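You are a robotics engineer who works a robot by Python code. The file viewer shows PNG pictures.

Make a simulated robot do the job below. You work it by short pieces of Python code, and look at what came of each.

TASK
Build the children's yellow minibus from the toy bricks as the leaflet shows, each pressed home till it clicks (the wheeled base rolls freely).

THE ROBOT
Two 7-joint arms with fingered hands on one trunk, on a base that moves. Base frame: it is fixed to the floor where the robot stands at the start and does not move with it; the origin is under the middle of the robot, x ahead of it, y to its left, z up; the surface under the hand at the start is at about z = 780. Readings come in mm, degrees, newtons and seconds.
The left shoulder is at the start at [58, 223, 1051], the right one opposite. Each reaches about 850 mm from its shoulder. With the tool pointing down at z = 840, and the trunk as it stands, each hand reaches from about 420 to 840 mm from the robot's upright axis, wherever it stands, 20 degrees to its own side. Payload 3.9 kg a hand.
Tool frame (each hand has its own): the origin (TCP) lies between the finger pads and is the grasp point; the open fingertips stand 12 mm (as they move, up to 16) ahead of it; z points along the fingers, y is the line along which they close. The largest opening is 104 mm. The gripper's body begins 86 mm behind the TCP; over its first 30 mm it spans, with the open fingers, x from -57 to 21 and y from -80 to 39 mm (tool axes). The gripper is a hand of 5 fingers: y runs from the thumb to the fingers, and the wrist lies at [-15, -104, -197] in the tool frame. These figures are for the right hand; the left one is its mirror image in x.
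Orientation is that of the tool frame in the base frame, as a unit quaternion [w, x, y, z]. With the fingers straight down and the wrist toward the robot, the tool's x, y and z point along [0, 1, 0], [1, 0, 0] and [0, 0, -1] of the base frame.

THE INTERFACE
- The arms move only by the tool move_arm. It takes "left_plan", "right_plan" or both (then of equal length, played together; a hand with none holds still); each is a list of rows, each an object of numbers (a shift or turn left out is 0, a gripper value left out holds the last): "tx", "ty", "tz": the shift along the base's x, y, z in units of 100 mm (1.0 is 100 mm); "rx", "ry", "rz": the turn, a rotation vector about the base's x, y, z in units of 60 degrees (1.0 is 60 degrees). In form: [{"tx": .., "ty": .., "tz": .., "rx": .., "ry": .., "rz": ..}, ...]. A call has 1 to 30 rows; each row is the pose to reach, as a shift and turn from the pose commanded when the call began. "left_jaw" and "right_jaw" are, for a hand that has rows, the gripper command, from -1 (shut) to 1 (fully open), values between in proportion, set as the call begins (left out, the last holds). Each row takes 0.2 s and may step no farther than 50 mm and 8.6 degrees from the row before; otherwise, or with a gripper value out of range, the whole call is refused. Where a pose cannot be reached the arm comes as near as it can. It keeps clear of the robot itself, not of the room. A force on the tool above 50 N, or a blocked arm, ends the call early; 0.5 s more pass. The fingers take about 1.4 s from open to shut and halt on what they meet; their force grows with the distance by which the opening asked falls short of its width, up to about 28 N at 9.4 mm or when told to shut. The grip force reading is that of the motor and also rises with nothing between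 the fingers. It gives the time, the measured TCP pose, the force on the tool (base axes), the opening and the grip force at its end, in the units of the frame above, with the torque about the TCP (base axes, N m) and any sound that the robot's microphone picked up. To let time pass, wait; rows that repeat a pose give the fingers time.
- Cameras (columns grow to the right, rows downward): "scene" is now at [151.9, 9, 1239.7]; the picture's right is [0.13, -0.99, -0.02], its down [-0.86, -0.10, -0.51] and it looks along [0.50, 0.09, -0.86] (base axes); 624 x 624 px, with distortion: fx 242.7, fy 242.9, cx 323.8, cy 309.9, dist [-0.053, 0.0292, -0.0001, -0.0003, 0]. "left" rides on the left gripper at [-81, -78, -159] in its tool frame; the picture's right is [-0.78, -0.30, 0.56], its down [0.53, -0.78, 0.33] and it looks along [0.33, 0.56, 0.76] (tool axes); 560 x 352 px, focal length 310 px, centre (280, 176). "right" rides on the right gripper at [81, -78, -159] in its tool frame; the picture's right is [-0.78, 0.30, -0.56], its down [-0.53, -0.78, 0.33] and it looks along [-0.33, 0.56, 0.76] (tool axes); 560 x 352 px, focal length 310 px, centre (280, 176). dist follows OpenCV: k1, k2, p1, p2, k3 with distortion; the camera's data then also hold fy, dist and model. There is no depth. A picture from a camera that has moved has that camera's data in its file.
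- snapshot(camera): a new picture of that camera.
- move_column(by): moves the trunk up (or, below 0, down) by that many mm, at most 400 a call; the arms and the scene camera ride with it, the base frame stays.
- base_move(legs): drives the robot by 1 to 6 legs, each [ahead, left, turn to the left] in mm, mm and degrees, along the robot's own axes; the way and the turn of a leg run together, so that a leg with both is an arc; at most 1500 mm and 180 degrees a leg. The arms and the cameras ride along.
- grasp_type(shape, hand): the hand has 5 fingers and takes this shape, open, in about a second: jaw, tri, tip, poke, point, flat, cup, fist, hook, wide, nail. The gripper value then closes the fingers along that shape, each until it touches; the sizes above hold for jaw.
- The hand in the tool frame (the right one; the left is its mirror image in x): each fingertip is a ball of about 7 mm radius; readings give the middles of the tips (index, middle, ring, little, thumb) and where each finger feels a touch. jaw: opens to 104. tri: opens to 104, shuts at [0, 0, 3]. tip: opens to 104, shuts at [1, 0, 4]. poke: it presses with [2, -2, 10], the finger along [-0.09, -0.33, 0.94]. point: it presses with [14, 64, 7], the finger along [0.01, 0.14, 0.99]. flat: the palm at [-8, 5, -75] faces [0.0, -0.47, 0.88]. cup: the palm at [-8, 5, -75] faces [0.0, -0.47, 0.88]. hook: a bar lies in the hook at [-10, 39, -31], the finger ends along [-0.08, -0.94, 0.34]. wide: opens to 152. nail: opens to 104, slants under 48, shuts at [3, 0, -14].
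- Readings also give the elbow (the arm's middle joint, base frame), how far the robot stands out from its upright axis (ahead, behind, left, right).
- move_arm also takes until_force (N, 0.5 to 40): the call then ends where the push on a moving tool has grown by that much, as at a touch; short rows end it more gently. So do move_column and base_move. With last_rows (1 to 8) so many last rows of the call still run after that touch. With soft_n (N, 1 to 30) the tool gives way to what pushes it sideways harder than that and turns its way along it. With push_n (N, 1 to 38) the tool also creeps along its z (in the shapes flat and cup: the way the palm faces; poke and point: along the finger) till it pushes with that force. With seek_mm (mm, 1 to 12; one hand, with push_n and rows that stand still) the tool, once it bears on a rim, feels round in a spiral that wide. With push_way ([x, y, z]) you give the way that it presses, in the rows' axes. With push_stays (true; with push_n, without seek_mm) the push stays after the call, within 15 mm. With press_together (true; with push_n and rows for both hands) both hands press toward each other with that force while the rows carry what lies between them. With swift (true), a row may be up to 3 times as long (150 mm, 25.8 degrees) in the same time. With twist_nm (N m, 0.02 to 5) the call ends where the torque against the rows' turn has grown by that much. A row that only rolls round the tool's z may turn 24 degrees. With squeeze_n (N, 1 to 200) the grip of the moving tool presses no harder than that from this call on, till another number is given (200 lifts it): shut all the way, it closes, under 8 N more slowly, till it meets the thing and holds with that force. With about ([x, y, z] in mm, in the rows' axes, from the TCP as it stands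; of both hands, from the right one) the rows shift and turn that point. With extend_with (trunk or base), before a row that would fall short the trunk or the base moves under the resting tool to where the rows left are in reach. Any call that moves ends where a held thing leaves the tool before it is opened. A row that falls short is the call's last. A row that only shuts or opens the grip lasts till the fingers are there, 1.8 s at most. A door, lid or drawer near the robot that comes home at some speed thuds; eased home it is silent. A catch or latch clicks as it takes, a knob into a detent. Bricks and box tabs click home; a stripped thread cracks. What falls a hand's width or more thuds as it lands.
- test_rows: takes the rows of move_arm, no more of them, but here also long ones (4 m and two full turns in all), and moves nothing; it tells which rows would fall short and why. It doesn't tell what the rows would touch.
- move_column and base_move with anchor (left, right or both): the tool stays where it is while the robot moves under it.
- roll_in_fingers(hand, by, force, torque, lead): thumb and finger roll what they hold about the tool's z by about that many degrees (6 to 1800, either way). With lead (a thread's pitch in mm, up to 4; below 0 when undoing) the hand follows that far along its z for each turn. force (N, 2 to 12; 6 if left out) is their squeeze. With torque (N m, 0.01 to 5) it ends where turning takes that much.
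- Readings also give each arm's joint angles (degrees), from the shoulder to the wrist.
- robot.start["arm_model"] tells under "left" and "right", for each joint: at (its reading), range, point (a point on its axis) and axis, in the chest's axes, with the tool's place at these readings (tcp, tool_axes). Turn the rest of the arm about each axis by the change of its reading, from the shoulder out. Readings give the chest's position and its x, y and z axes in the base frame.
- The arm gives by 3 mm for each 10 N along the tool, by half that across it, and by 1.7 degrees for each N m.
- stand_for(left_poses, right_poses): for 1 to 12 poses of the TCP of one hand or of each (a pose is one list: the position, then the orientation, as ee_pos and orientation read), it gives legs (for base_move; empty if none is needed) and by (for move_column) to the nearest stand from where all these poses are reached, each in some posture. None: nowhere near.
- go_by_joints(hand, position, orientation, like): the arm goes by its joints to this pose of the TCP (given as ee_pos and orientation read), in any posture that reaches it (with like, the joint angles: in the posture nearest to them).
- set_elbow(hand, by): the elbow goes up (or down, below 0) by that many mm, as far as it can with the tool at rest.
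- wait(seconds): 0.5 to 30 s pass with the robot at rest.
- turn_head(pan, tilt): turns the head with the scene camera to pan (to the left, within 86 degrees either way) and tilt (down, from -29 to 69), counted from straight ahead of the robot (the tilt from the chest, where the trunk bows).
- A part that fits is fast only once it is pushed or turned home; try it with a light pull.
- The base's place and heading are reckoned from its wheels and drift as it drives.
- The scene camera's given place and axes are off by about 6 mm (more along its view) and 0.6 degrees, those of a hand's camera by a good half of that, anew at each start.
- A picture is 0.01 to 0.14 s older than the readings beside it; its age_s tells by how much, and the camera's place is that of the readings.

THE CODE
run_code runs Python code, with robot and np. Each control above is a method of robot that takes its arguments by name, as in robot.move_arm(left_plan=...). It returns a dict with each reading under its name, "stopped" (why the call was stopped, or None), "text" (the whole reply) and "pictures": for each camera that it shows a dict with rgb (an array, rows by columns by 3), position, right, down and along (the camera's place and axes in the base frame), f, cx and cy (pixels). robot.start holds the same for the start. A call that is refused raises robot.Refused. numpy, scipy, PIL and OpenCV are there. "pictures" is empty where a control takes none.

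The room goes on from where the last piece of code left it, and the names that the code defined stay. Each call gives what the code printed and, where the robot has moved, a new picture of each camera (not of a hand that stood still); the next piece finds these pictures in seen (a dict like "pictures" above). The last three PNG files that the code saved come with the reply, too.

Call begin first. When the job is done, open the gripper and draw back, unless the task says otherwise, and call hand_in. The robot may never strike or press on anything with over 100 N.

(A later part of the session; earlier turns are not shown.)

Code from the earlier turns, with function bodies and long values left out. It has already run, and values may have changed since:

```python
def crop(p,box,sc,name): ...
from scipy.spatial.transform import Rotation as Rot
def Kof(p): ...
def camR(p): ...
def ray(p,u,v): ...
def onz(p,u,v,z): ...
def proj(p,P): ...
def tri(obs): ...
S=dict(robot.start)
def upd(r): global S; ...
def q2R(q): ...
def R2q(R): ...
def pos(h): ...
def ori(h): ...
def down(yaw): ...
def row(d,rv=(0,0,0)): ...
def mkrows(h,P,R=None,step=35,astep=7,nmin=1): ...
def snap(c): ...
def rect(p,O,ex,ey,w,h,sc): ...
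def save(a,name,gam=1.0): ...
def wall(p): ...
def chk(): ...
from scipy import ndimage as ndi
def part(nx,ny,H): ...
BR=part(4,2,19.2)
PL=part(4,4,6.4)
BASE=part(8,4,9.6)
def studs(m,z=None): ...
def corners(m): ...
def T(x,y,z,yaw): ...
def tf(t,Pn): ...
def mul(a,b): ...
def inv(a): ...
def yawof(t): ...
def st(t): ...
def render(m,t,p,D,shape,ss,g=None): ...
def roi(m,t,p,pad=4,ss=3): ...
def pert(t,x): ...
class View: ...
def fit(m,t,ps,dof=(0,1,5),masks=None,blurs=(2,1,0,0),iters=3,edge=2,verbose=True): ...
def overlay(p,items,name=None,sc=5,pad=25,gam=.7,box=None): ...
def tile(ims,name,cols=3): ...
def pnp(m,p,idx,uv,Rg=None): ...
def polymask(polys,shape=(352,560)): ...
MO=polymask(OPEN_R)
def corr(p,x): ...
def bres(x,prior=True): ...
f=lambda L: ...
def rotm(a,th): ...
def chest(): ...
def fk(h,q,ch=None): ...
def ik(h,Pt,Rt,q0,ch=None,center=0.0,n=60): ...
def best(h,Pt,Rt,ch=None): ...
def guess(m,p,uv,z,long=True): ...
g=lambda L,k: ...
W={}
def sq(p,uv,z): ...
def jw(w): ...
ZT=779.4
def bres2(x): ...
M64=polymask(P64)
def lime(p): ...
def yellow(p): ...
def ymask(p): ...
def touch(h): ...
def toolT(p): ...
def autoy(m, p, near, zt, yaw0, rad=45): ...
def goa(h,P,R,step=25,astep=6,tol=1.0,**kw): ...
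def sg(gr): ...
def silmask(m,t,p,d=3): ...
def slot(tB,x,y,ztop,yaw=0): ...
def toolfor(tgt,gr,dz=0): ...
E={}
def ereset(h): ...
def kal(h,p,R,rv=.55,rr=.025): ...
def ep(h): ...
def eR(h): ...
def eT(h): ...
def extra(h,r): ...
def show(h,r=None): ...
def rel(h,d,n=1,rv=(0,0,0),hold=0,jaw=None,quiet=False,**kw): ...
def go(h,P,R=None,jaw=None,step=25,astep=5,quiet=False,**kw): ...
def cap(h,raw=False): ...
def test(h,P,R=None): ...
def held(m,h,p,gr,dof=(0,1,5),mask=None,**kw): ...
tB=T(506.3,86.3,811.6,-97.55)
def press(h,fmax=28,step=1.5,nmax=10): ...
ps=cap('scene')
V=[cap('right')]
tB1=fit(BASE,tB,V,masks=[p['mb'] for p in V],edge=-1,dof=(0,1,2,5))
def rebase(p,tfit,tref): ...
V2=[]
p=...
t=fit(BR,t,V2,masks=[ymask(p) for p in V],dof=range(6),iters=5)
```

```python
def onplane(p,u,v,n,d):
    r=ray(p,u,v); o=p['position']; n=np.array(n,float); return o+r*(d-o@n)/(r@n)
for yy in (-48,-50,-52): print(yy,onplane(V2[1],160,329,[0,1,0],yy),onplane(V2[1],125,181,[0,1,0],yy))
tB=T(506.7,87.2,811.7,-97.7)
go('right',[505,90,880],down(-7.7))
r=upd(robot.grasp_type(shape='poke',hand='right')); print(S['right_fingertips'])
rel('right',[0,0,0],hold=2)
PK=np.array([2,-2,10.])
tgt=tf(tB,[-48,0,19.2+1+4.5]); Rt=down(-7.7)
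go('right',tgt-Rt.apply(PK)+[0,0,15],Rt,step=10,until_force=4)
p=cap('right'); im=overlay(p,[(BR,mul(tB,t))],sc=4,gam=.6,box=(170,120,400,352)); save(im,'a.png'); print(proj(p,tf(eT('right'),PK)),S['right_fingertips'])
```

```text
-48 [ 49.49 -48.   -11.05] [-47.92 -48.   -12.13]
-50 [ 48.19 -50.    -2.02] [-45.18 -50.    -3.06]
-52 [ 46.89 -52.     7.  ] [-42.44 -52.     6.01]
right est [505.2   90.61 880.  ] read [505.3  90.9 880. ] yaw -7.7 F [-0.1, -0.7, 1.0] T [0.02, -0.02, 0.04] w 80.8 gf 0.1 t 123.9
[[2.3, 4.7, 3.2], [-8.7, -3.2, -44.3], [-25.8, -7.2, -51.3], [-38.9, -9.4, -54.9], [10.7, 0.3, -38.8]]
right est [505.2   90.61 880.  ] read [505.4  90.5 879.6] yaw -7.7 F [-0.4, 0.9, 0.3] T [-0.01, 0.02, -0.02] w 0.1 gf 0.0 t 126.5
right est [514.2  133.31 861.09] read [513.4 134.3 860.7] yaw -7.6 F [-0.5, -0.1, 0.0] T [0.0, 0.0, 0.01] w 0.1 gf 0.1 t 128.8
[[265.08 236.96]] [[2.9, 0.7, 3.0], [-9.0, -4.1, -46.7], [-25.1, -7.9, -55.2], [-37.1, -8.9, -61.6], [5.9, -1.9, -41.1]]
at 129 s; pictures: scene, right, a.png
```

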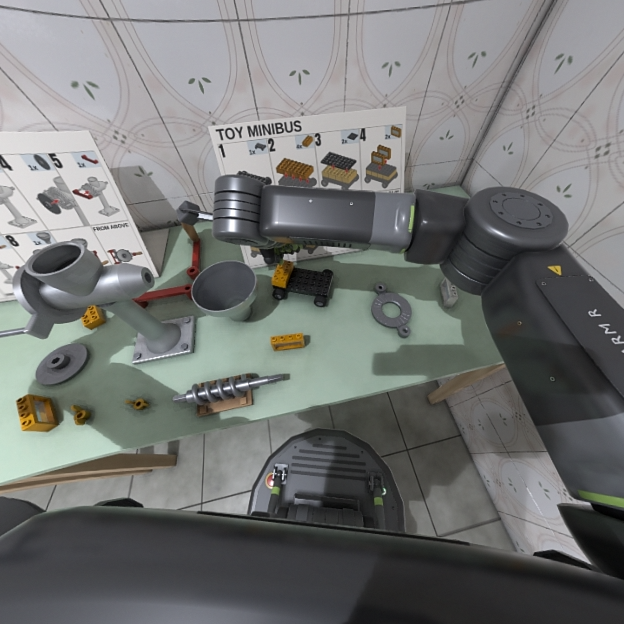

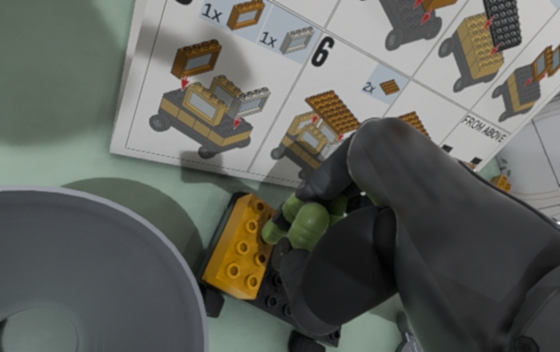

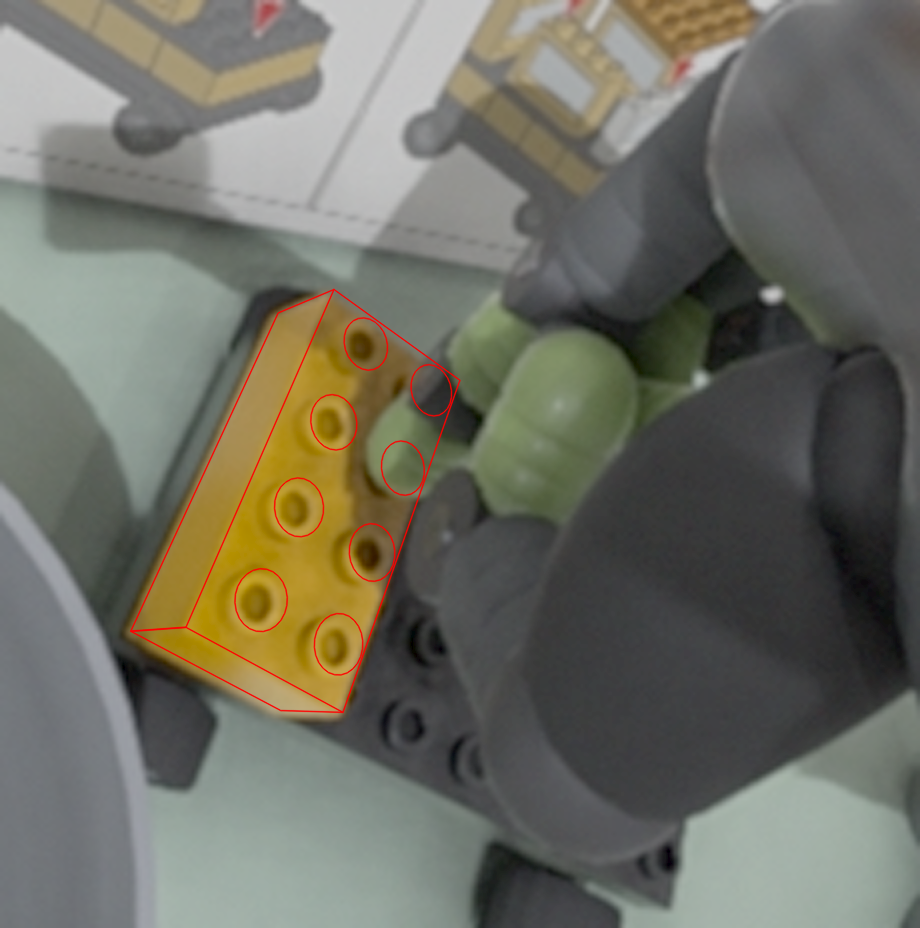

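```python
tip=np.array(S['right_fingertips'][0]); 
tgt=tf(tB,[-47.3,0.3,20.2+7])
go('right',tgt-Rt.apply(tip)+[0,0,8],Rt,step=4,until_force=3)
rel('right',[0,0,-10],n=8,until_force=3); print(S['right_fingertips'][0], 'tip in base',tf(inv(tB),tf(eT('right'),S['right_fingertips'][0])))
def press(h,fmax=28,step=2,nmax=12,stopclick=True):
    tot=0; clicked=False
    for k in range(nmax):
        r=upd(robot.move_arm(**{h+'_plan':[row([0,0,-step])]*2})); tot+=step
        x=extra(h,r); print('%.1f'%tot,pos(h),S[h+'_force'],S[h+'_ft_torque'],S[h+'_fingertips'][0],x)
        if any('click' in l for l in x):
            clicked=True
            if stopclick: break
        if r['stopped'] or S[h+'_force'][2]>fmax: break
    E[h]['p'][2]-=tot
    if r['stopped']: ereset(h)
    return clicked,tot
ck,tot=press('right',fmax=33)
p=cap('right',raw=True); im=overlay(p,[(BR,slot(tB,-48,0,19.2,90))],sc=4,gam=.6,box=(170,120,400,352)); save(im,'a.png')
```

```text
right est [512.24 131.05 849.87] read [512.2 130.5 849.8] yaw -7.8 F [0.0, 0.1, -0.3] T [0.01, 0.0, 0.0] w 0.1 gf 0.0 t 129.8
right est [512.08 131.28 843.7 ] read [511.6 132.  843.7] yaw -7.9 F [0.2, 0.0, 0.0] T [-0.05, 0.03, -0.03] w 0.1 gf 0.0 t 132.0
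      ["stopped in row 8 (right hand): the force on the tool changed by as much as was asked; the commanded pose now lies on the row's line, as far along as the tool got"]
[2.0, -2.0, 2.4] tip in base [-46.41  -2.57  29.6 ]
2.0 [511.5 132.1 843.8] [0.4, -1.0, 3.6] [0.04, -0.02, 0.0] [1.2, -1.1, 2.8] ['right_touch: [[5.5, 2.9, 9.8], -, -, -, -]']
4.0 [511.6 132.2 843.8] [-1.3, 0.6, 5.3] [0.07, 0.0, 0.01] [1.2, -1.1, 2.8] ['right_touch: [[5.0, 2.8, 10.0], -, -, -, -]']
6.0 [511.7 132.2 844. ] [0.2, 0.3, 11.3] [0.03, -0.05, -0.02] [2.1, -0.4, 2.7] ['right_touch: [[4.3, 3.4, 10.3], -, -, -, -]']
8.0 [513.1 131.8 843.3] [-1.3, -0.2, 13.0] [0.02, -0.03, 0.01] [1.9, -1.5, 3.2] ['right_touch: [[5.6, 3.1, 10.7], -, -, -, -]']
10.0 [513.9 130.6 844. ] [1.2, -0.5, 17.7] [0.13, -0.05, -0.04] [1.7, -1.0, 1.9] ['right_touch: [[5.0, 1.1, 10.6], -, -, -, -]']
12.0 [513.4 131.9 843.4] [-1.0, 0.5, 20.0] [0.11, -0.05, -0.01] [2.1, -1.4, 2.6] ['right_touch: [[4.4, 1.7, 10.6], -, -, -, -]']
14.0 [512.4 131.7 841.7] [-2.8, 0.1, 21.0] [0.11, -0.05, 0.0] [2.0, -0.2, 2.6] ['right_touch: [[4.7, 3.3, 10.5], -, -, -, -]']
16.0 [512.4 131.9 841.9] [-1.1, 0.2, 24.3] [0.09, -0.08, -0.02] [1.5, 0.7, 2.8] ['heard: click', 'right_touch: [[3.0, 2.8, 9.7], -, -, -, -]']
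  (pose off by [-0.3  -0.36 13.57] )
at 138 s; pictures: scene, right, a.png
```

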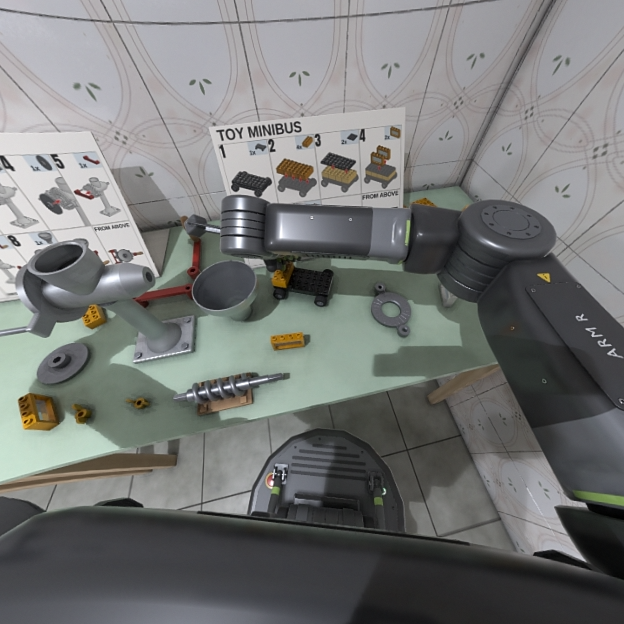

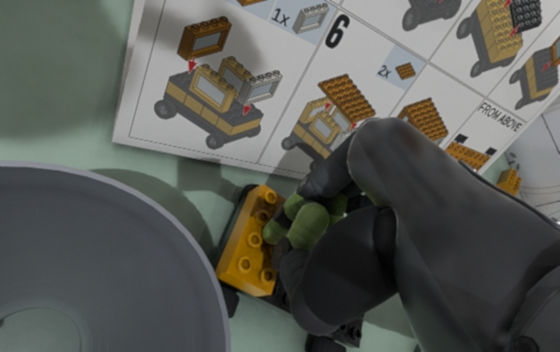

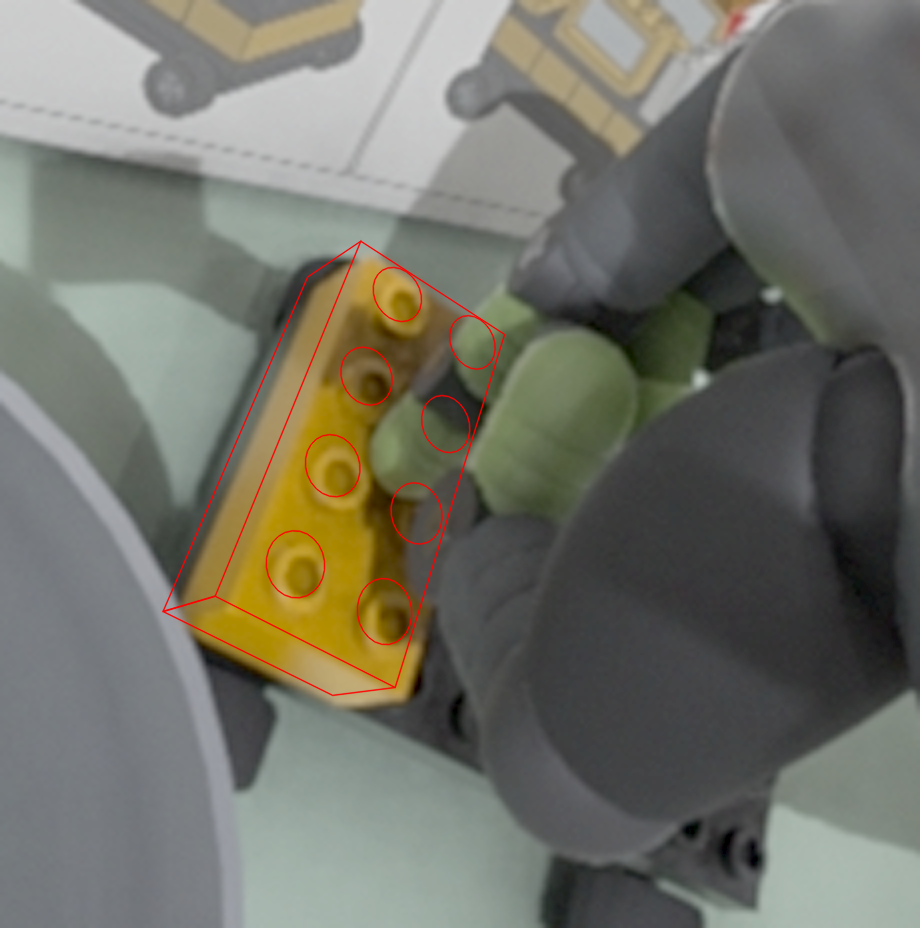

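```python
def unload(h,tot,up=30):
    n=int(np.ceil((tot+up)/6))
    r=upd(robot.move_arm(**{h+'_plan':[row([0,0,(tot+up)*(i+1)/n]) for i in range(n)]})); ereset(h); show(h,r)
unload('right',16,25)
go('right',[495,75,880],down(-7.5),step=12)
upd(robot.grasp_type(shape='tri',hand='right')); rel('right',[0,0,0],hold=2,jaw=jw(90))
V=[cap('right')]
go('right',[520,70,865],down(40),step=12)
V.append(cap('right'))
V2=[]
for p in V:
    p['mb']=M64&MO&~ndi.binary_dilation(yellow(p),iterations=3)
    t1=fit(BASE,tB,p,masks=[p['mb']],edge=-1,dof=(0,1,2,5),iters=5)
    V2.append(rebase(p,t1,T(0,0,0,0)))
t=fit(BR,T(-48,0,19.2,90),V2,masks=[ymask(p) for p in V],dof=(0,1,2,5),iters=5)
t=fit(BR,t,V2,masks=[ymask(p) for p in V],dof=range(6),iters=5)
tile([overlay(p,[(BR,T(-48,0,19.2,90))],sc=7,gam=.55,pad=15) for p in V2],'b.png')
```

```text
right est [512.3 130.1 869.7] read [512.3 130.1 869.7] yaw -8.0 F [0.1, 0.3, 0.0] T [0.04, -0.02, -0.02] w 0.1 gf 0.0 t 140.1
right est [495.22  74.56 879.45] read [495.4  74.2 879. ] yaw -7.5 F [0.2, 0.5, -0.8] T [0.03, 0.02, 0.01] w 0.1 gf 0.1 t 141.6
right est [495.22  74.56 879.45] read [495.4  74.5 878.9] yaw -7.5 F [0.1, 0.1, -0.3] T [0.0, 0.0, 0.01] w 94.1 gf 0.1 t 143.6
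right est [520.14  70.95 864.26] read [520.2  71.4 863.9] yaw 40.2 F [0.8, -0.2, 0.1] T [-0.02, -0.02, -0.02] w 94.5 gf 0.1 t 146.1
fit p=[511.09  80.85 811.56] yaw=-104.24 up=[ 0. -0.] q ['0.82']
fit p=[512.47  81.59 811.41] yaw=-104.17 up=[ 0. -0.] q ['0.76']
fit p=[-47.94   0.32  18.73] yaw=89.96 up=[0. 0.] q ['0.67', '0.72']
fit p=[-47.85   0.4   18.64] yaw=89.71 up=[-1.46 -0.64] q ['0.68', '0.72']
at 146 s; pictures: scene, right, b.png
```

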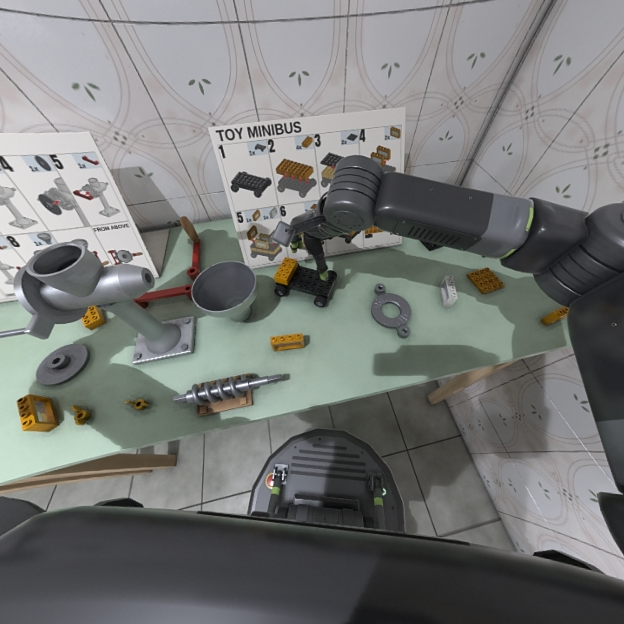

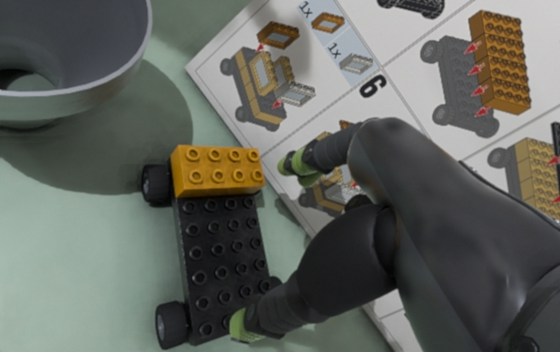

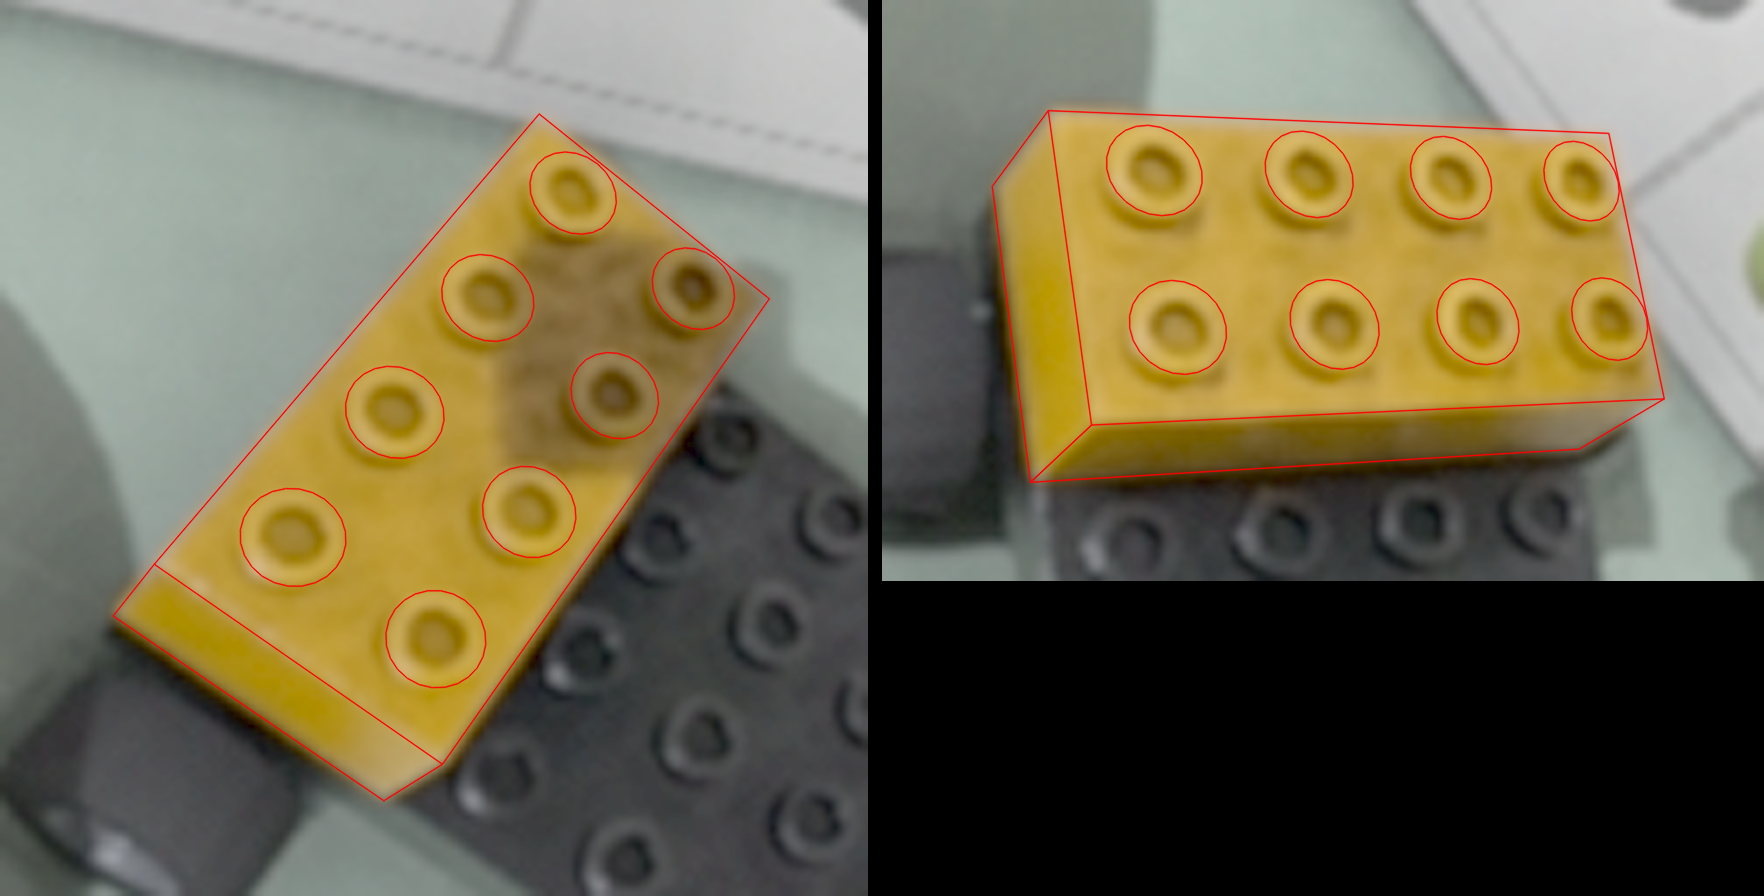

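```python
tB=T(511.8,81.2,811.6,-104.2)
cp,cR=chest()
def chest_at(x,y,hd):
    Rz=Rot.from_euler('z',hd,degrees=True).as_matrix(); return Rz@cp+[x,y,0],Rz@cR
tasks=[('b2',[809,-367,795],-38),('b3',[798,-181,795],35),('b3up',[798,-181,860],35),('yp2',[851,-251,790],34),('bp1',[679,-402,790],9),('bus',[508,65,828],-14),('busend',[500,35,828],-14),('bushi',[520,112,900],-14),('busW',[498,27,870],76),('ww',[508,-249,810],88)]
for hd,fw,lf in ((17,70,0),(17,90,0),(25,60,0),(25,80,30),(30,60,40),(10,90,0)):
    x,y=fw*.958-lf*.286,fw*.286+lf*.958; ch=chest_at(x,y,hd)
    print(hd,fw,lf,[(n,'%.0f/%.0f'%best('right',Pt,down(yw),ch)[1:3]) for n,Pt,yw in tasks])
```

```text
17 70 0 [('b2', '0/45'), ('b3', '0/57'), ('b3up', '0/51'), ('yp2', '0/36'), ('bp1', '0/54'), ('bus', '0/19'), ('busend', '0/14'), ('bushi', '0/22'), ('busW', '0/17'), ('ww', '0/31')]
17 90 0 [('b2', '0/45'), ('b3', '0/58'), ('b3up', '0/52'), ('yp2', '0/46'), ('bp1', '0/51'), ('bus', '0/16'), ('busend', '0/11'), ('bushi', '0/22'), ('busW', '0/13'), ('ww', '0/28')]
25 60 0 [('b2', '0/47'), ('b3', '0/60'), ('b3up', '0/53'), ('yp2', '0/43'), ('bp1', '0/45'), ('bus', '0/15'), ('busend', '0/9'), ('bushi', '0/19'), ('busW', '0/13'), ('ww', '0/30')]
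25 80 30 [('b2', '0/50'), ('b3', '0/62'), ('b3up', '0/54'), ('yp2', '0/43'), ('bp1', '0/43'), ('bus', '0/8'), ('busend', '0/3'), ('bushi', '0/18'), ('busW', '0/9'), ('ww', '0/32')]
30 60 40 [('b2', '0/54'), ('b3', '0/63'), ('b3up', '0/55'), ('yp2', '0/35'), ('bp1', '0/41'), ('bus', '0/7'), ('busend', '0/2'), ('bushi', '0/16'), ('busW', '0/10'), ('ww', '0/28')]
10 90 0 [('b2', '0/44'), ('b3', '0/56'), ('b3up', '0/50'), ('yp2', '0/34'), ('bp1', '0/54'), ('bus', '0/20'), ('busend', '0/16'), ('bushi', '0/23'), ('busW', '0/18'), ('ww', '0/31')]
at 146 s; pictures: none, as the robot has not moved
```

```python
go('right',[500,40,940],down(20),step=15)
go('right',[480,-200,960],down(0))
r=upd(robot.base_move(legs=[[0,0,12],[80,8,0]])); print(r['stopped'],S['robot x, y, heading'],S['stands out']); ereset('right'); ereset('left'); show('right',r); show('left')
upd(robot.turn_head(pan=-10,tilt=50))
```

```text
right est [500.15  39.75 940.79] read [500.3  39.5 941.6] yaw 19.9 F [0.2, 0.4, -0.7] T [0.01, 0.02, 0.0] w 94.5 gf 0.1 t 147.8
right est [ 478.78 -200.21  959.36] read [ 478.3 -200.3  959.1] yaw -0.0 F [-0.4, -0.2, 0.0] T [-0.02, 0.0, -0.01] w 94.5 gf 0.0 t 150.3
None [76.7, 26.5, 12.5] [553.0, 424.0, 603.0, 552.0]
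right est [587.5 -68.6 960.2] read [587.5 -68.6 960.2] yaw 12.5 F [0.7, -0.4, -0.1] T [0.01, 0.02, 0.02] w 94.5 gf 0.1 t 152.9
left est [ 381.4  503.  1131.7] read [ 381.4  503.  1131.7] yaw 32.4 F [0.1, -0.3, -0.4] T [-0.02, -0.02, -0.02] w 103.7 gf 0.0 t 152.9
at 154 s; pictures: scene, right, left
```

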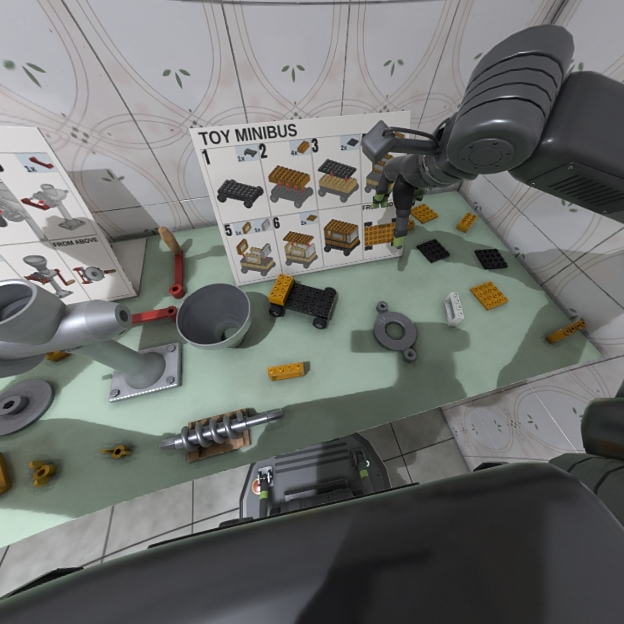

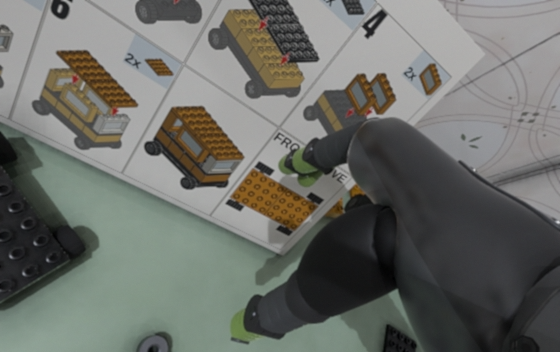

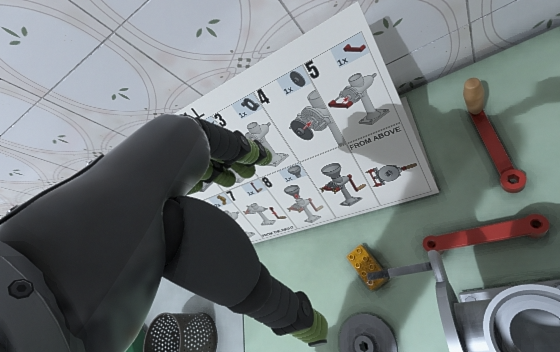

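```python
go('right',[600,-230,950],down(0))
print(test('right',[770,-320,880],down(-30)))
go('right',[700,-300,900],down(-20),jaw=jw(80),step=15); chk()
go('right',[770,-340,865],down(-30),step=8,until_force=4); chk()
p=cap('right'); V=[p]
t=fit(BR,W['b2'],p,masks=[ymask(p)],blurs=(4,3,2,1,0,0)); t2=fit(PL,W['yp2'],p,masks=[ymask(p)],blurs=(4,3,2,1,0,0))
overlay(p,[(BR,t),(PL,t2)],'a.png',sc=2.5,box=(0,0,560,352))
```

```text
right est [ 599.33 -229.93  950.27] read [ 599.  -229.9  950.4] yaw -0.1 F [0.7, -0.5, 0.0] T [0.01, -0.01, -0.03] w 94.5 gf 0.2 t 155.9
every row is in reach
right est [ 701.15 -299.34  900.3 ] read [ 701.9 -298.9  900.5] yaw -19.9 F [-0.1, -0.4, -0.7] T [-0.02, 0.0, -0.03] w 81.4 gf 0.0 t 159.0
  elbow [358.3, -458.4, 1054.4] wall 102
right est [ 770.44 -340.78  864.46] read [ 770.9 -341.6  863.9] yaw -30.1 F [-0.9, 0.0, -0.6] T [-0.02, 0.0, -0.02] w 81.4 gf 0.1 t 162.9
  elbow [397.5, -427.0, 1046.6] wall 121
fit p=[ 814.87 -363.59  798.7 ] yaw=-37.77 up=[ 0. -0.] q ['0.82']
fit p=[ 852.9  -244.69  785.5 ] yaw=-145.96 up=[ 0. -0.] q ['0.85']
at 163 s; pictures: scene, right, a.png
```

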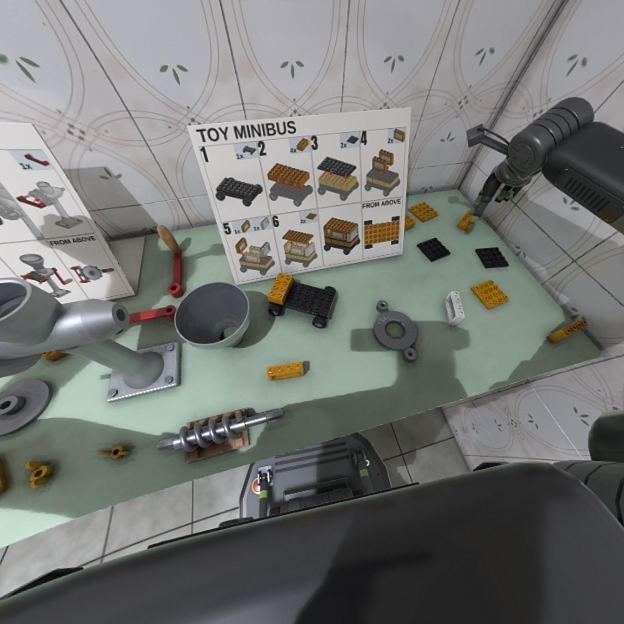

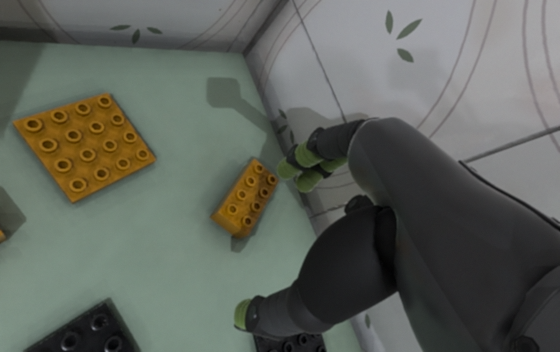

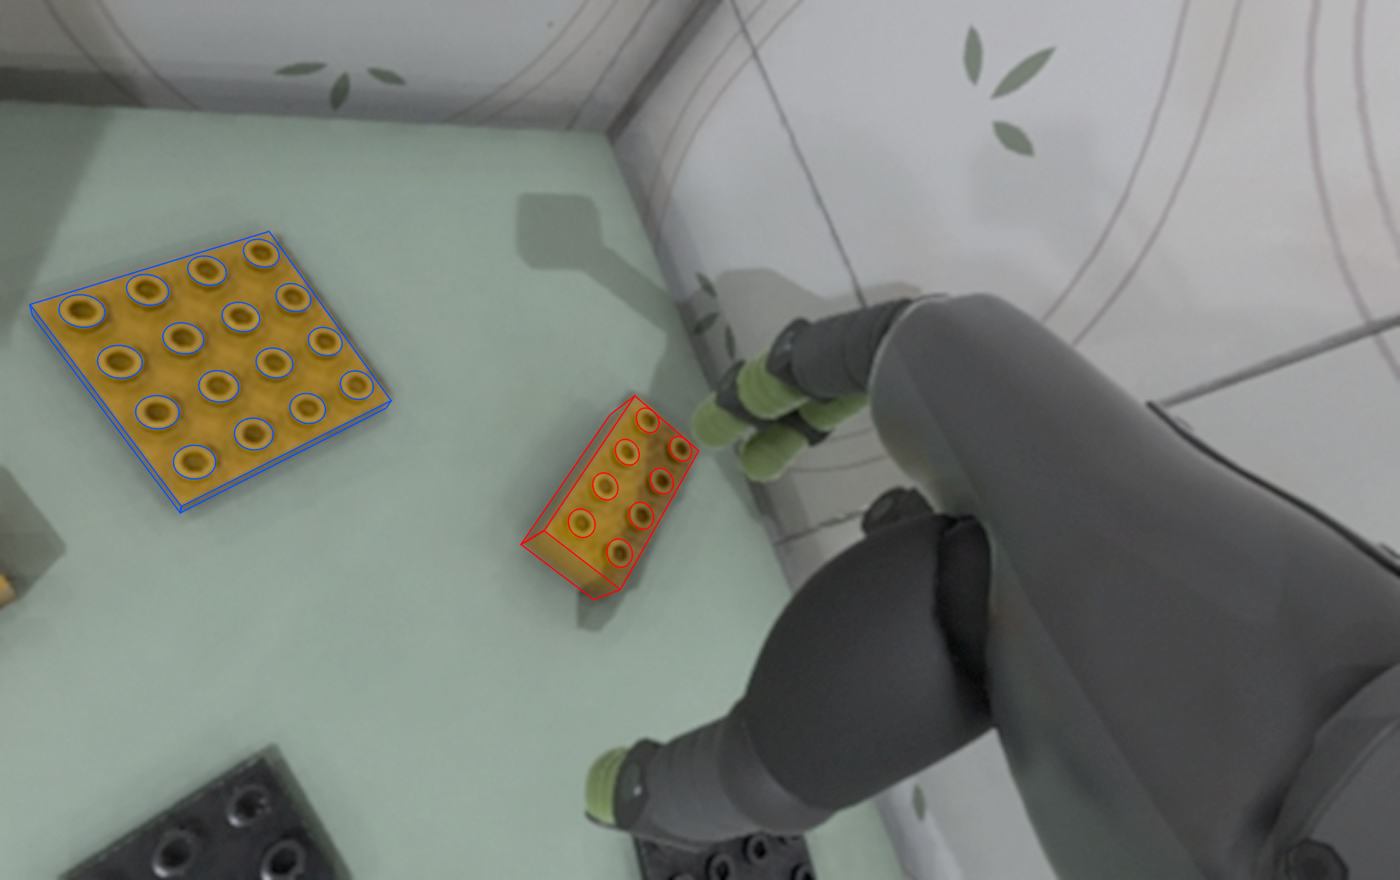

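```python
Wp=[onz(p,u,v,ZT) for u,v in ((244,54),(317,234),(362,350))]; print(Wp,[wall(w) for w in Wp],wall(t[0]))
W['b2']=t; W['yp2']=t2
def approach(h,m,t,yaw,zg,w=80,zh=None,mask=ymask,off=(0,0),name='a.png'):
    "hover, refit, descend; returns part pose"
    dy=yaw-yawof(t); ims=[]
    def aim(t,z):
        R=down(yawof(t)+dy); return np.r_[t[0][:2],z]-R.apply([off[0],off[1],0]),R
    if abs(S[h+'_grip_width']-w)>3: rel(h,[0,0,0],hold=2,jaw=jw(w),quiet=True)
    zh=zh or t[0][2]+4.5+12+12
    r=go(h,*aim(t,max(zh,ep(h)[2])),step=8,astep=3,until_force=4,quiet=True)
    if r['stopped']: return t,False
    r=go(h,*aim(t,zh),step=5,until_force=3)
    if r['stopped']: return t,False
    p=cap(h); t=fit(m,t,p,masks=[mask(p)]); ims.append(overlay(p,[(m,t)],sc=4,gam=.6))
    go(h,*aim(t,zh),step=3,quiet=True)
    r=go(h,*aim(t,zg),step=3,until_force=3)
    p=cap(h); t=fit(m,t,p,masks=[mask(p)]); ims.append(overlay(p,[(m,t)],sc=4,gam=.6)); print(sg(mul(inv(toolT(p)),t)))
    tile(ims,name); return t,not r['stopped']
t,ok=approach('right',BR,t,yawof(t),795,w=80); chk()
```

```text
[array([ 985.24, -385.76,  779.4 ]), array([ 781.28, -448.62,  779.4 ]), array([ 666.61, -481.35,  779.4 ])] [-7.4778304993247575, -9.365118026193725, -7.92920033939015] 62.487023687037976
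right est [ 814.52 -363.53  827.2 ] read [ 813.7 -363.4  827.2] yaw -37.8 F [-0.3, 0.5, -0.3] T [0.01, -0.02, -0.02] w 81.4 gf 0.0 t 167.4
fit p=[ 814.09 -363.47  798.7 ] yaw=-37.71 up=[ 0. -0.] q ['0.74']
right est [ 814.21 -363.76  794.88] read [ 814.6 -364.7  794.5] yaw -37.7 F [-0.3, -0.1, 0.0] T [0.02, -0.01, 0.01] w 81.4 gf 0.0 t 170.3
fit p=[ 814.12 -363.09  798.7 ] yaw=-37.90 up=[ 0. -0.] q ['0.64']
in tool: p=[ 0.42 -0.35 -3.73] xaxis=[-0.01  1.    0.  ] up=[0.02 0.13]
  elbow [428.1, -390.1, 1020.1] wall 148
at 170 s; pictures: scene, right, a.png
```

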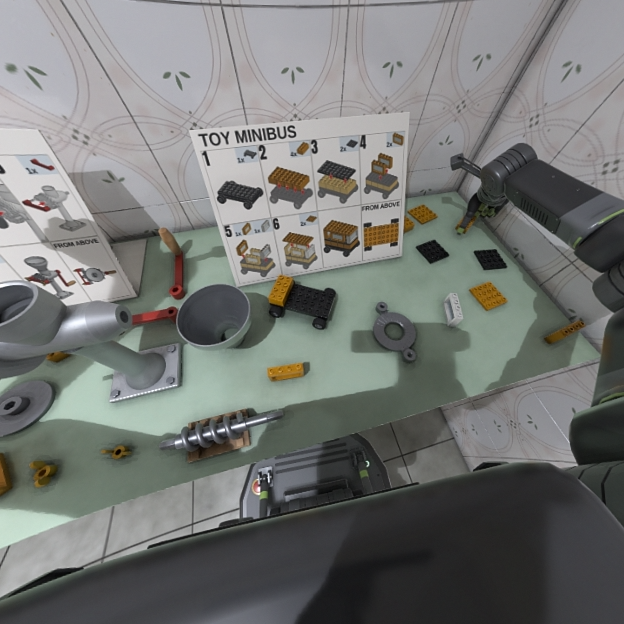

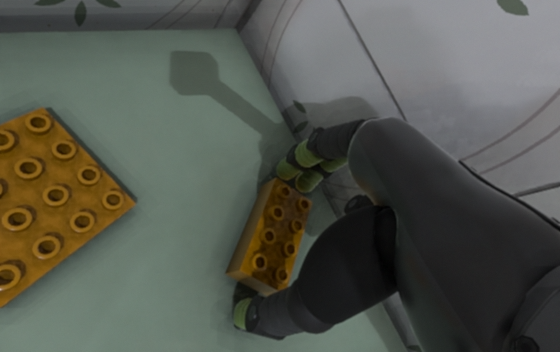

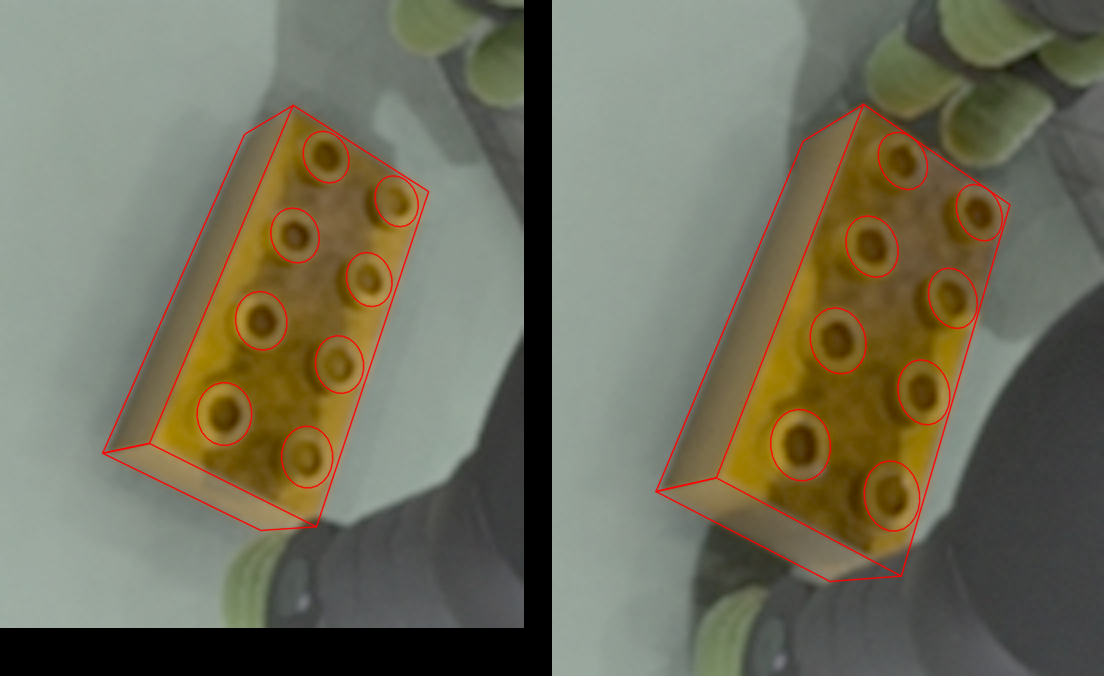

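```python
def grab(h,m,t,mask=ymask,**kw):
    rel(h,[0,0,0],hold=3,jaw=-1,**kw); print(S[h+'_fingertips'])
    p=cap(h); t=fit(m,t,p,masks=[mask(p)],verbose=False); gr=mul(inv(toolT(p)),t); print(sg(gr)); return t,gr,p
def fitasm(items,t,p,dof=(0,1,5),blurs=(2,1,0,0),iters=4,verbose=True):
    "items: (model, rel pose, mask, edge)"
    for b in blurs:
        Vs=[]
        for m,rl,mk,edge in items:
            try: v=View(m,mul(t,rl),p,b,mk,ss=2 if b>0 else 3,hp=4+2*b,edge=edge)
            except Exception as ex: continue
            if v.mask.sum()>150: Vs.append((v,rl))
        R_=lambda t,rew=False: np.concatenate([v.res(mul(t,rl),rew=rew) for v,rl in Vs])
        for it in range(iters):
            r0=R_(t,True); J=[]
            for k in dof:
                x=np.zeros(6); x[k]=hh=(.3 if k<3 else .4)*(1+b/2)
                J.append((R_(pert(t,x))-R_(pert(t,-x)))/(2*hh))
            J=np.array(J).T; x=np.zeros(6); x[list(dof)]=-np.linalg.solve(J.T@J+1e-3*np.eye(len(dof)),J.T@r0)
            c,a=min((np.sum(R_(pert(t,x*a))**2),a) for a in (.5,1,2))
            if c>=r0@r0: break
            t=pert(t,x*a)
            if np.abs(x*a).max()<.03: break
    if verbose: print('asm',st(t),'q',['%.2f/%d'%(v.q,v.mask.sum()) for v,_ in Vs])
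    return t
ASM=[(BASE,T(0,0,0,0),'k'),(BR,T(-48,0,19.2,90),'y')]
def asmitems(p,tB,hand,heldmt=None,use=None):
    free=hand&~ndi.binary_dilation(lime(p),iterations=2)
    if heldmt is not None: free=free&~silmask(*heldmt,p)
    items=[]; o=tf(inv(tB),p['position'])
    for i,(m,rl,c) in enumerate(ASM):
        if use is not None and i not in use: continue
        mk=free.copy()
        for j,(m2,rl2,c2) in enumerate(ASM):
            if j==i: continue
            above=rl2[0][2]>rl[0][2]+1
            nearer=abs(rl2[0][2]-rl[0][2])<1 and np.linalg.norm(rl2[0]-o)<np.linalg.norm(rl[0]-o)
            if above or nearer: mk&=~silmask(m2,mul(tB,rl2),p,2 if above else 1)
        if c=='y': mk&=ymask(p)
        items.append((m,rl,mk,-1 if c=='k' else 2))
    return items
def busfit(p,tB,hand=M64,heldmt=None,dof=(0,1,5),use=None,coarse=False):
    if coarse: tB=fitasm(asmitems(p,tB,hand,heldmt,use),tB,p,blurs=(4,3,2),verbose=False)
    return fitasm(asmitems(p,tB,hand,heldmt,use),tB,p,dof=dof)
def busov(p,tB,heldmt=None,use=None,**kw):
    return overlay(p,([heldmt] if heldmt else [])+[(m,mul(tB,rl)) for i,(m,rl,c) in enumerate(ASM) if use is None or i in use],**{'sc':4,'gam':.55,'pad':10,**kw})
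t,gr,p=grab('right',BR,t)
rel('right',[-3,8,40],n=8)
go('right',[700,-300,890],down(-25),step=15)
go('right',[560,-150,900],down(-14),step=20)
print(test('right',[500,30,875],down(-14)))
go('right',[502,30,875],down(-14),step=15); print(S['right_joint angles'])
p=cap('right'); th,gr2=held(BR,'right',p,gr)
tB=busfit(p,(tB[0]+[2,3,0],tB[1]),heldmt=(BR,th),coarse=True)
tB_=busfit(p,tB,heldmt=(BR,th),dof=(0,1,2,5))
save(busov(p,tB,(BR,th)),'a.png')
```

```text
right est [ 814.14 -363.64  794.98] read [ 814.5 -364.6  794.7] yaw -37.6 F [0.1, -0.3, -0.3] T [0.0, -0.02, 0.0] w 50.6 gf 28.4 t 172.4
      ['right_touch: [[8.7, 31.4, 4.2], [-9.7, 30.7, 3.8], -, -, [0.4, -33.6, 2.7]]']
[[9.6, 35.2, 3.2], [-8.5, 35.3, 3.9], [-25.3, -7.2, -63.3], [-36.2, -7.6, -68.1], [0.3, -37.0, 3.2]]
in tool: p=[-0.14 -1.13 -3.73] xaxis=[0. 1. 0.] up=[0.02 0.13]
right est [ 811.13 -355.43  834.94] read [ 811.1 -354.7  834.8] yaw -37.6 F [0.8, -0.1, -0.3] T [-0.03, -0.04, 0.01] w 50.4 gf 28.1 t 174.5
      ['right_touch: [[9.1, 31.0, 4.6], [-9.4, 30.9, 4.1], -, -, [-0.1, -33.6, 2.6]]']
right est [ 700.24 -299.81  890.77] read [ 700.5 -299.6  891.6] yaw -25.1 F [-0.8, -0.1, 0.1] T [0.03, -0.05, 0.0] w 50.2 gf 27.5 t 176.9
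      ['right_touch: [[8.7, 30.7, 3.9], [-8.7, 31.9, 3.9], -, -, [-0.1, -32.9, 3.0]]']
right est [ 560.39 -149.55  899.48] read [ 560.6 -149.3  899.2] yaw -13.9 F [0.2, 0.8, -0.3] T [0.02, -0.04, -0.03] w 50.2 gf 28.0 t 179.5
      ['right_touch: [[8.3, 31.1, 3.7], [-9.2, 31.4, 5.0], -, -, [-0.3, -32.8, 3.1]]']
every row is in reach
right est [501.81  29.68 875.  ] read [501.7  29.5 875. ] yaw -13.9 F [-0.1, 0.1, 0.0] T [-0.03, -0.01, 0.0] w 50.2 gf 27.7 t 183.2
      ['right_touch: [[8.6, 31.7, 3.9], [-9.0, 30.5, 3.3], -, -, [0.1, -33.8, 2.5]]']
[118.5, 26.3, -102.2, 129.3, 71.4, -99.1, 127.5]
held in tool: p=[ 0.23 -1.25 -3.73] xaxis=[-0.  1.  0.] up=[0.01 0.12]
asm p=[511.46  83.63 811.6 ] yaw=-104.01 up=[ 0. -0.] q ['0.76/10894', '0.73/7024']
asm p=[511.72  83.55 810.75] yaw=-104.04 up=[ 0. -0.] q ['0.77/10978', '0.74/6969']
at 183 s; pictures: scene, right, a.png
```

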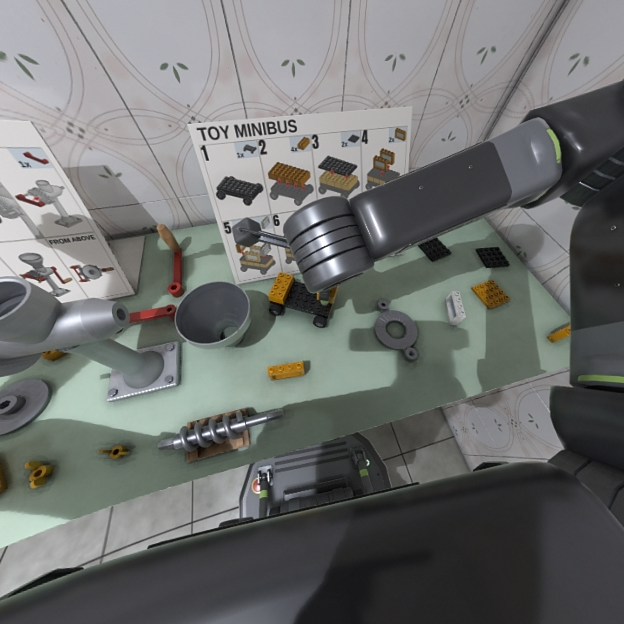

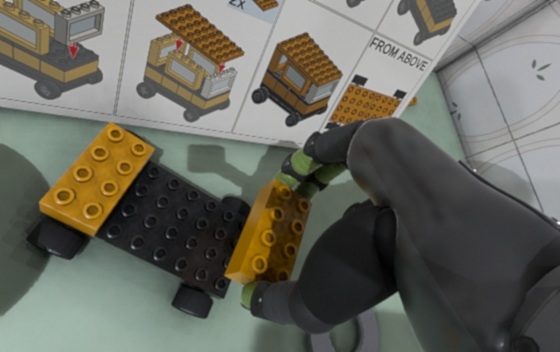

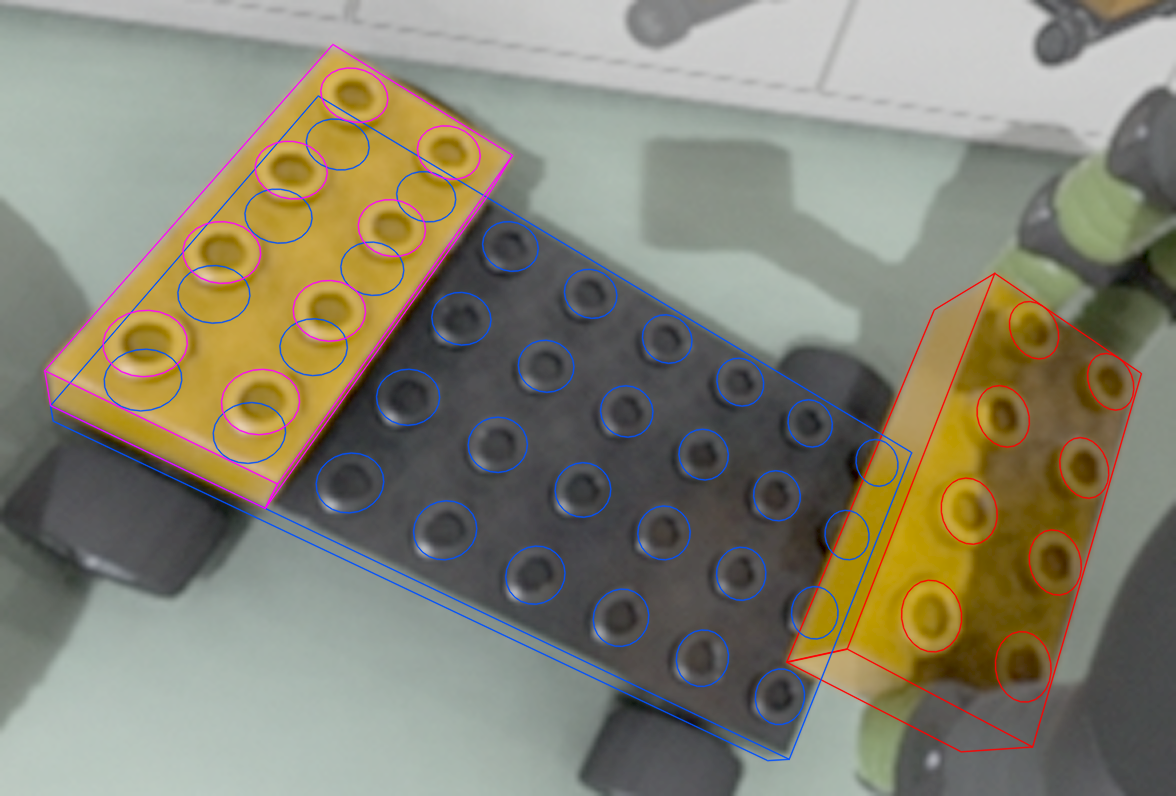

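```python
def relerr(tB,th,rl,sym=180):
    e=mul(inv(tB),th); dyaw=(yawof(e)-yawof(rl)+sym/2)%sym-sym/2
    print('  part minus slot (bus frame):',e[0]-rl[0],'dyaw %.2f'%dyaw,'tilt',np.degrees(e[1].as_matrix()[:2,2])); return e[0]-rl[0],dyaw
def aim(h,tB,rl,gr,off):
    tt=mul(mul(tB,(rl[0]+off,rl[1])),inv(gr)); return tt
gr=(np.array([0.05,-1.2,-3.7]),gr2[1])
rl=T(-16,0,19.2,90)
go('right',*aim('right',tB,rl,gr,[6,0,35]),step=10)
go('right',*aim('right',tB,rl,gr,[3,0,9]),step=4,until_force=3)
p=cap('right'); th,gr2=held(BR,'right',p,gr); tB=busfit(p,tB,heldmt=(BR,th)); relerr(tB,th,rl); i1=busov(p,tB,(BR,th))
go('right',*aim('right',tB,rl,gr2,[.4,0,7]),step=1.5,until_force=3)
p=cap('right'); th,gr2=held(BR,'right',p,gr); tB=busfit(p,tB,heldmt=(BR,th)); relerr(tB,th,rl); i2=busov(p,tB,(BR,th))
tile([i1,i2],'a.png')
```

```text
right est [515.1   92.6  861.99] read [515.2  91.9 861.8] yaw -13.8 F [-0.8, 0.3, 0.2] T [0.0, 0.04, -0.03] w 50.2 gf 28.1 t 185.7
      ['right_touch: [[9.1, 31.0, 3.8], [-9.2, 30.9, 4.3], -, -, [0.6, -33.4, 2.4]]']
right est [515.5   95.91 836.28] read [514.9  95.9 836.7] yaw -13.8 F [-0.4, 0.6, 0.4] T [-0.03, 0.0, -0.04] w 50.2 gf 27.8 t 187.6
      ['right_touch: [[9.8, 31.1, 4.5], [-9.4, 30.2, 4.4], -, -, [0.1, -33.0, 3.1]]']
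held in tool: p=[-0.06 -1.12 -3.7 ] xaxis=[0.01 1.   0.  ] up=[0.01 0.13]
asm p=[510.95  83.01 811.6 ] yaw=-103.89 up=[ 0. -0.] q ['0.82/286', '0.71/6132']
  part minus slot (bus frame): [2.52 0.15 9.  ] dyaw 0.28 tilt [ 0.03 -0.02]
right est [515.94  97.95 834.1 ] read [516.4  98.  834.1] yaw -14.1 F [-0.5, 0.3, -0.6] T [0.0, -0.04, 0.0] w 50.2 gf 27.8 t 188.6
      ['right_touch: [[9.4, 30.7, 4.3], [-9.2, 30.6, 4.8], -, -, [0.9, -33.4, 3.2]]']
held in tool: p=[ 0.64 -1.32 -3.7 ] xaxis=[-0.02  1.    0.  ] up=[0.01 0.12]
asm p=[510.74  83.87 811.6 ] yaw=-104.19 up=[ 0. -0.] q ['0.80/349', '0.70/5732']
  part minus slot (bus frame): [0.47 0.17 7.1 ] dyaw -1.09 tilt [ 0.04 -0.04]
at 189 s; pictures: scene, right, a.png
```

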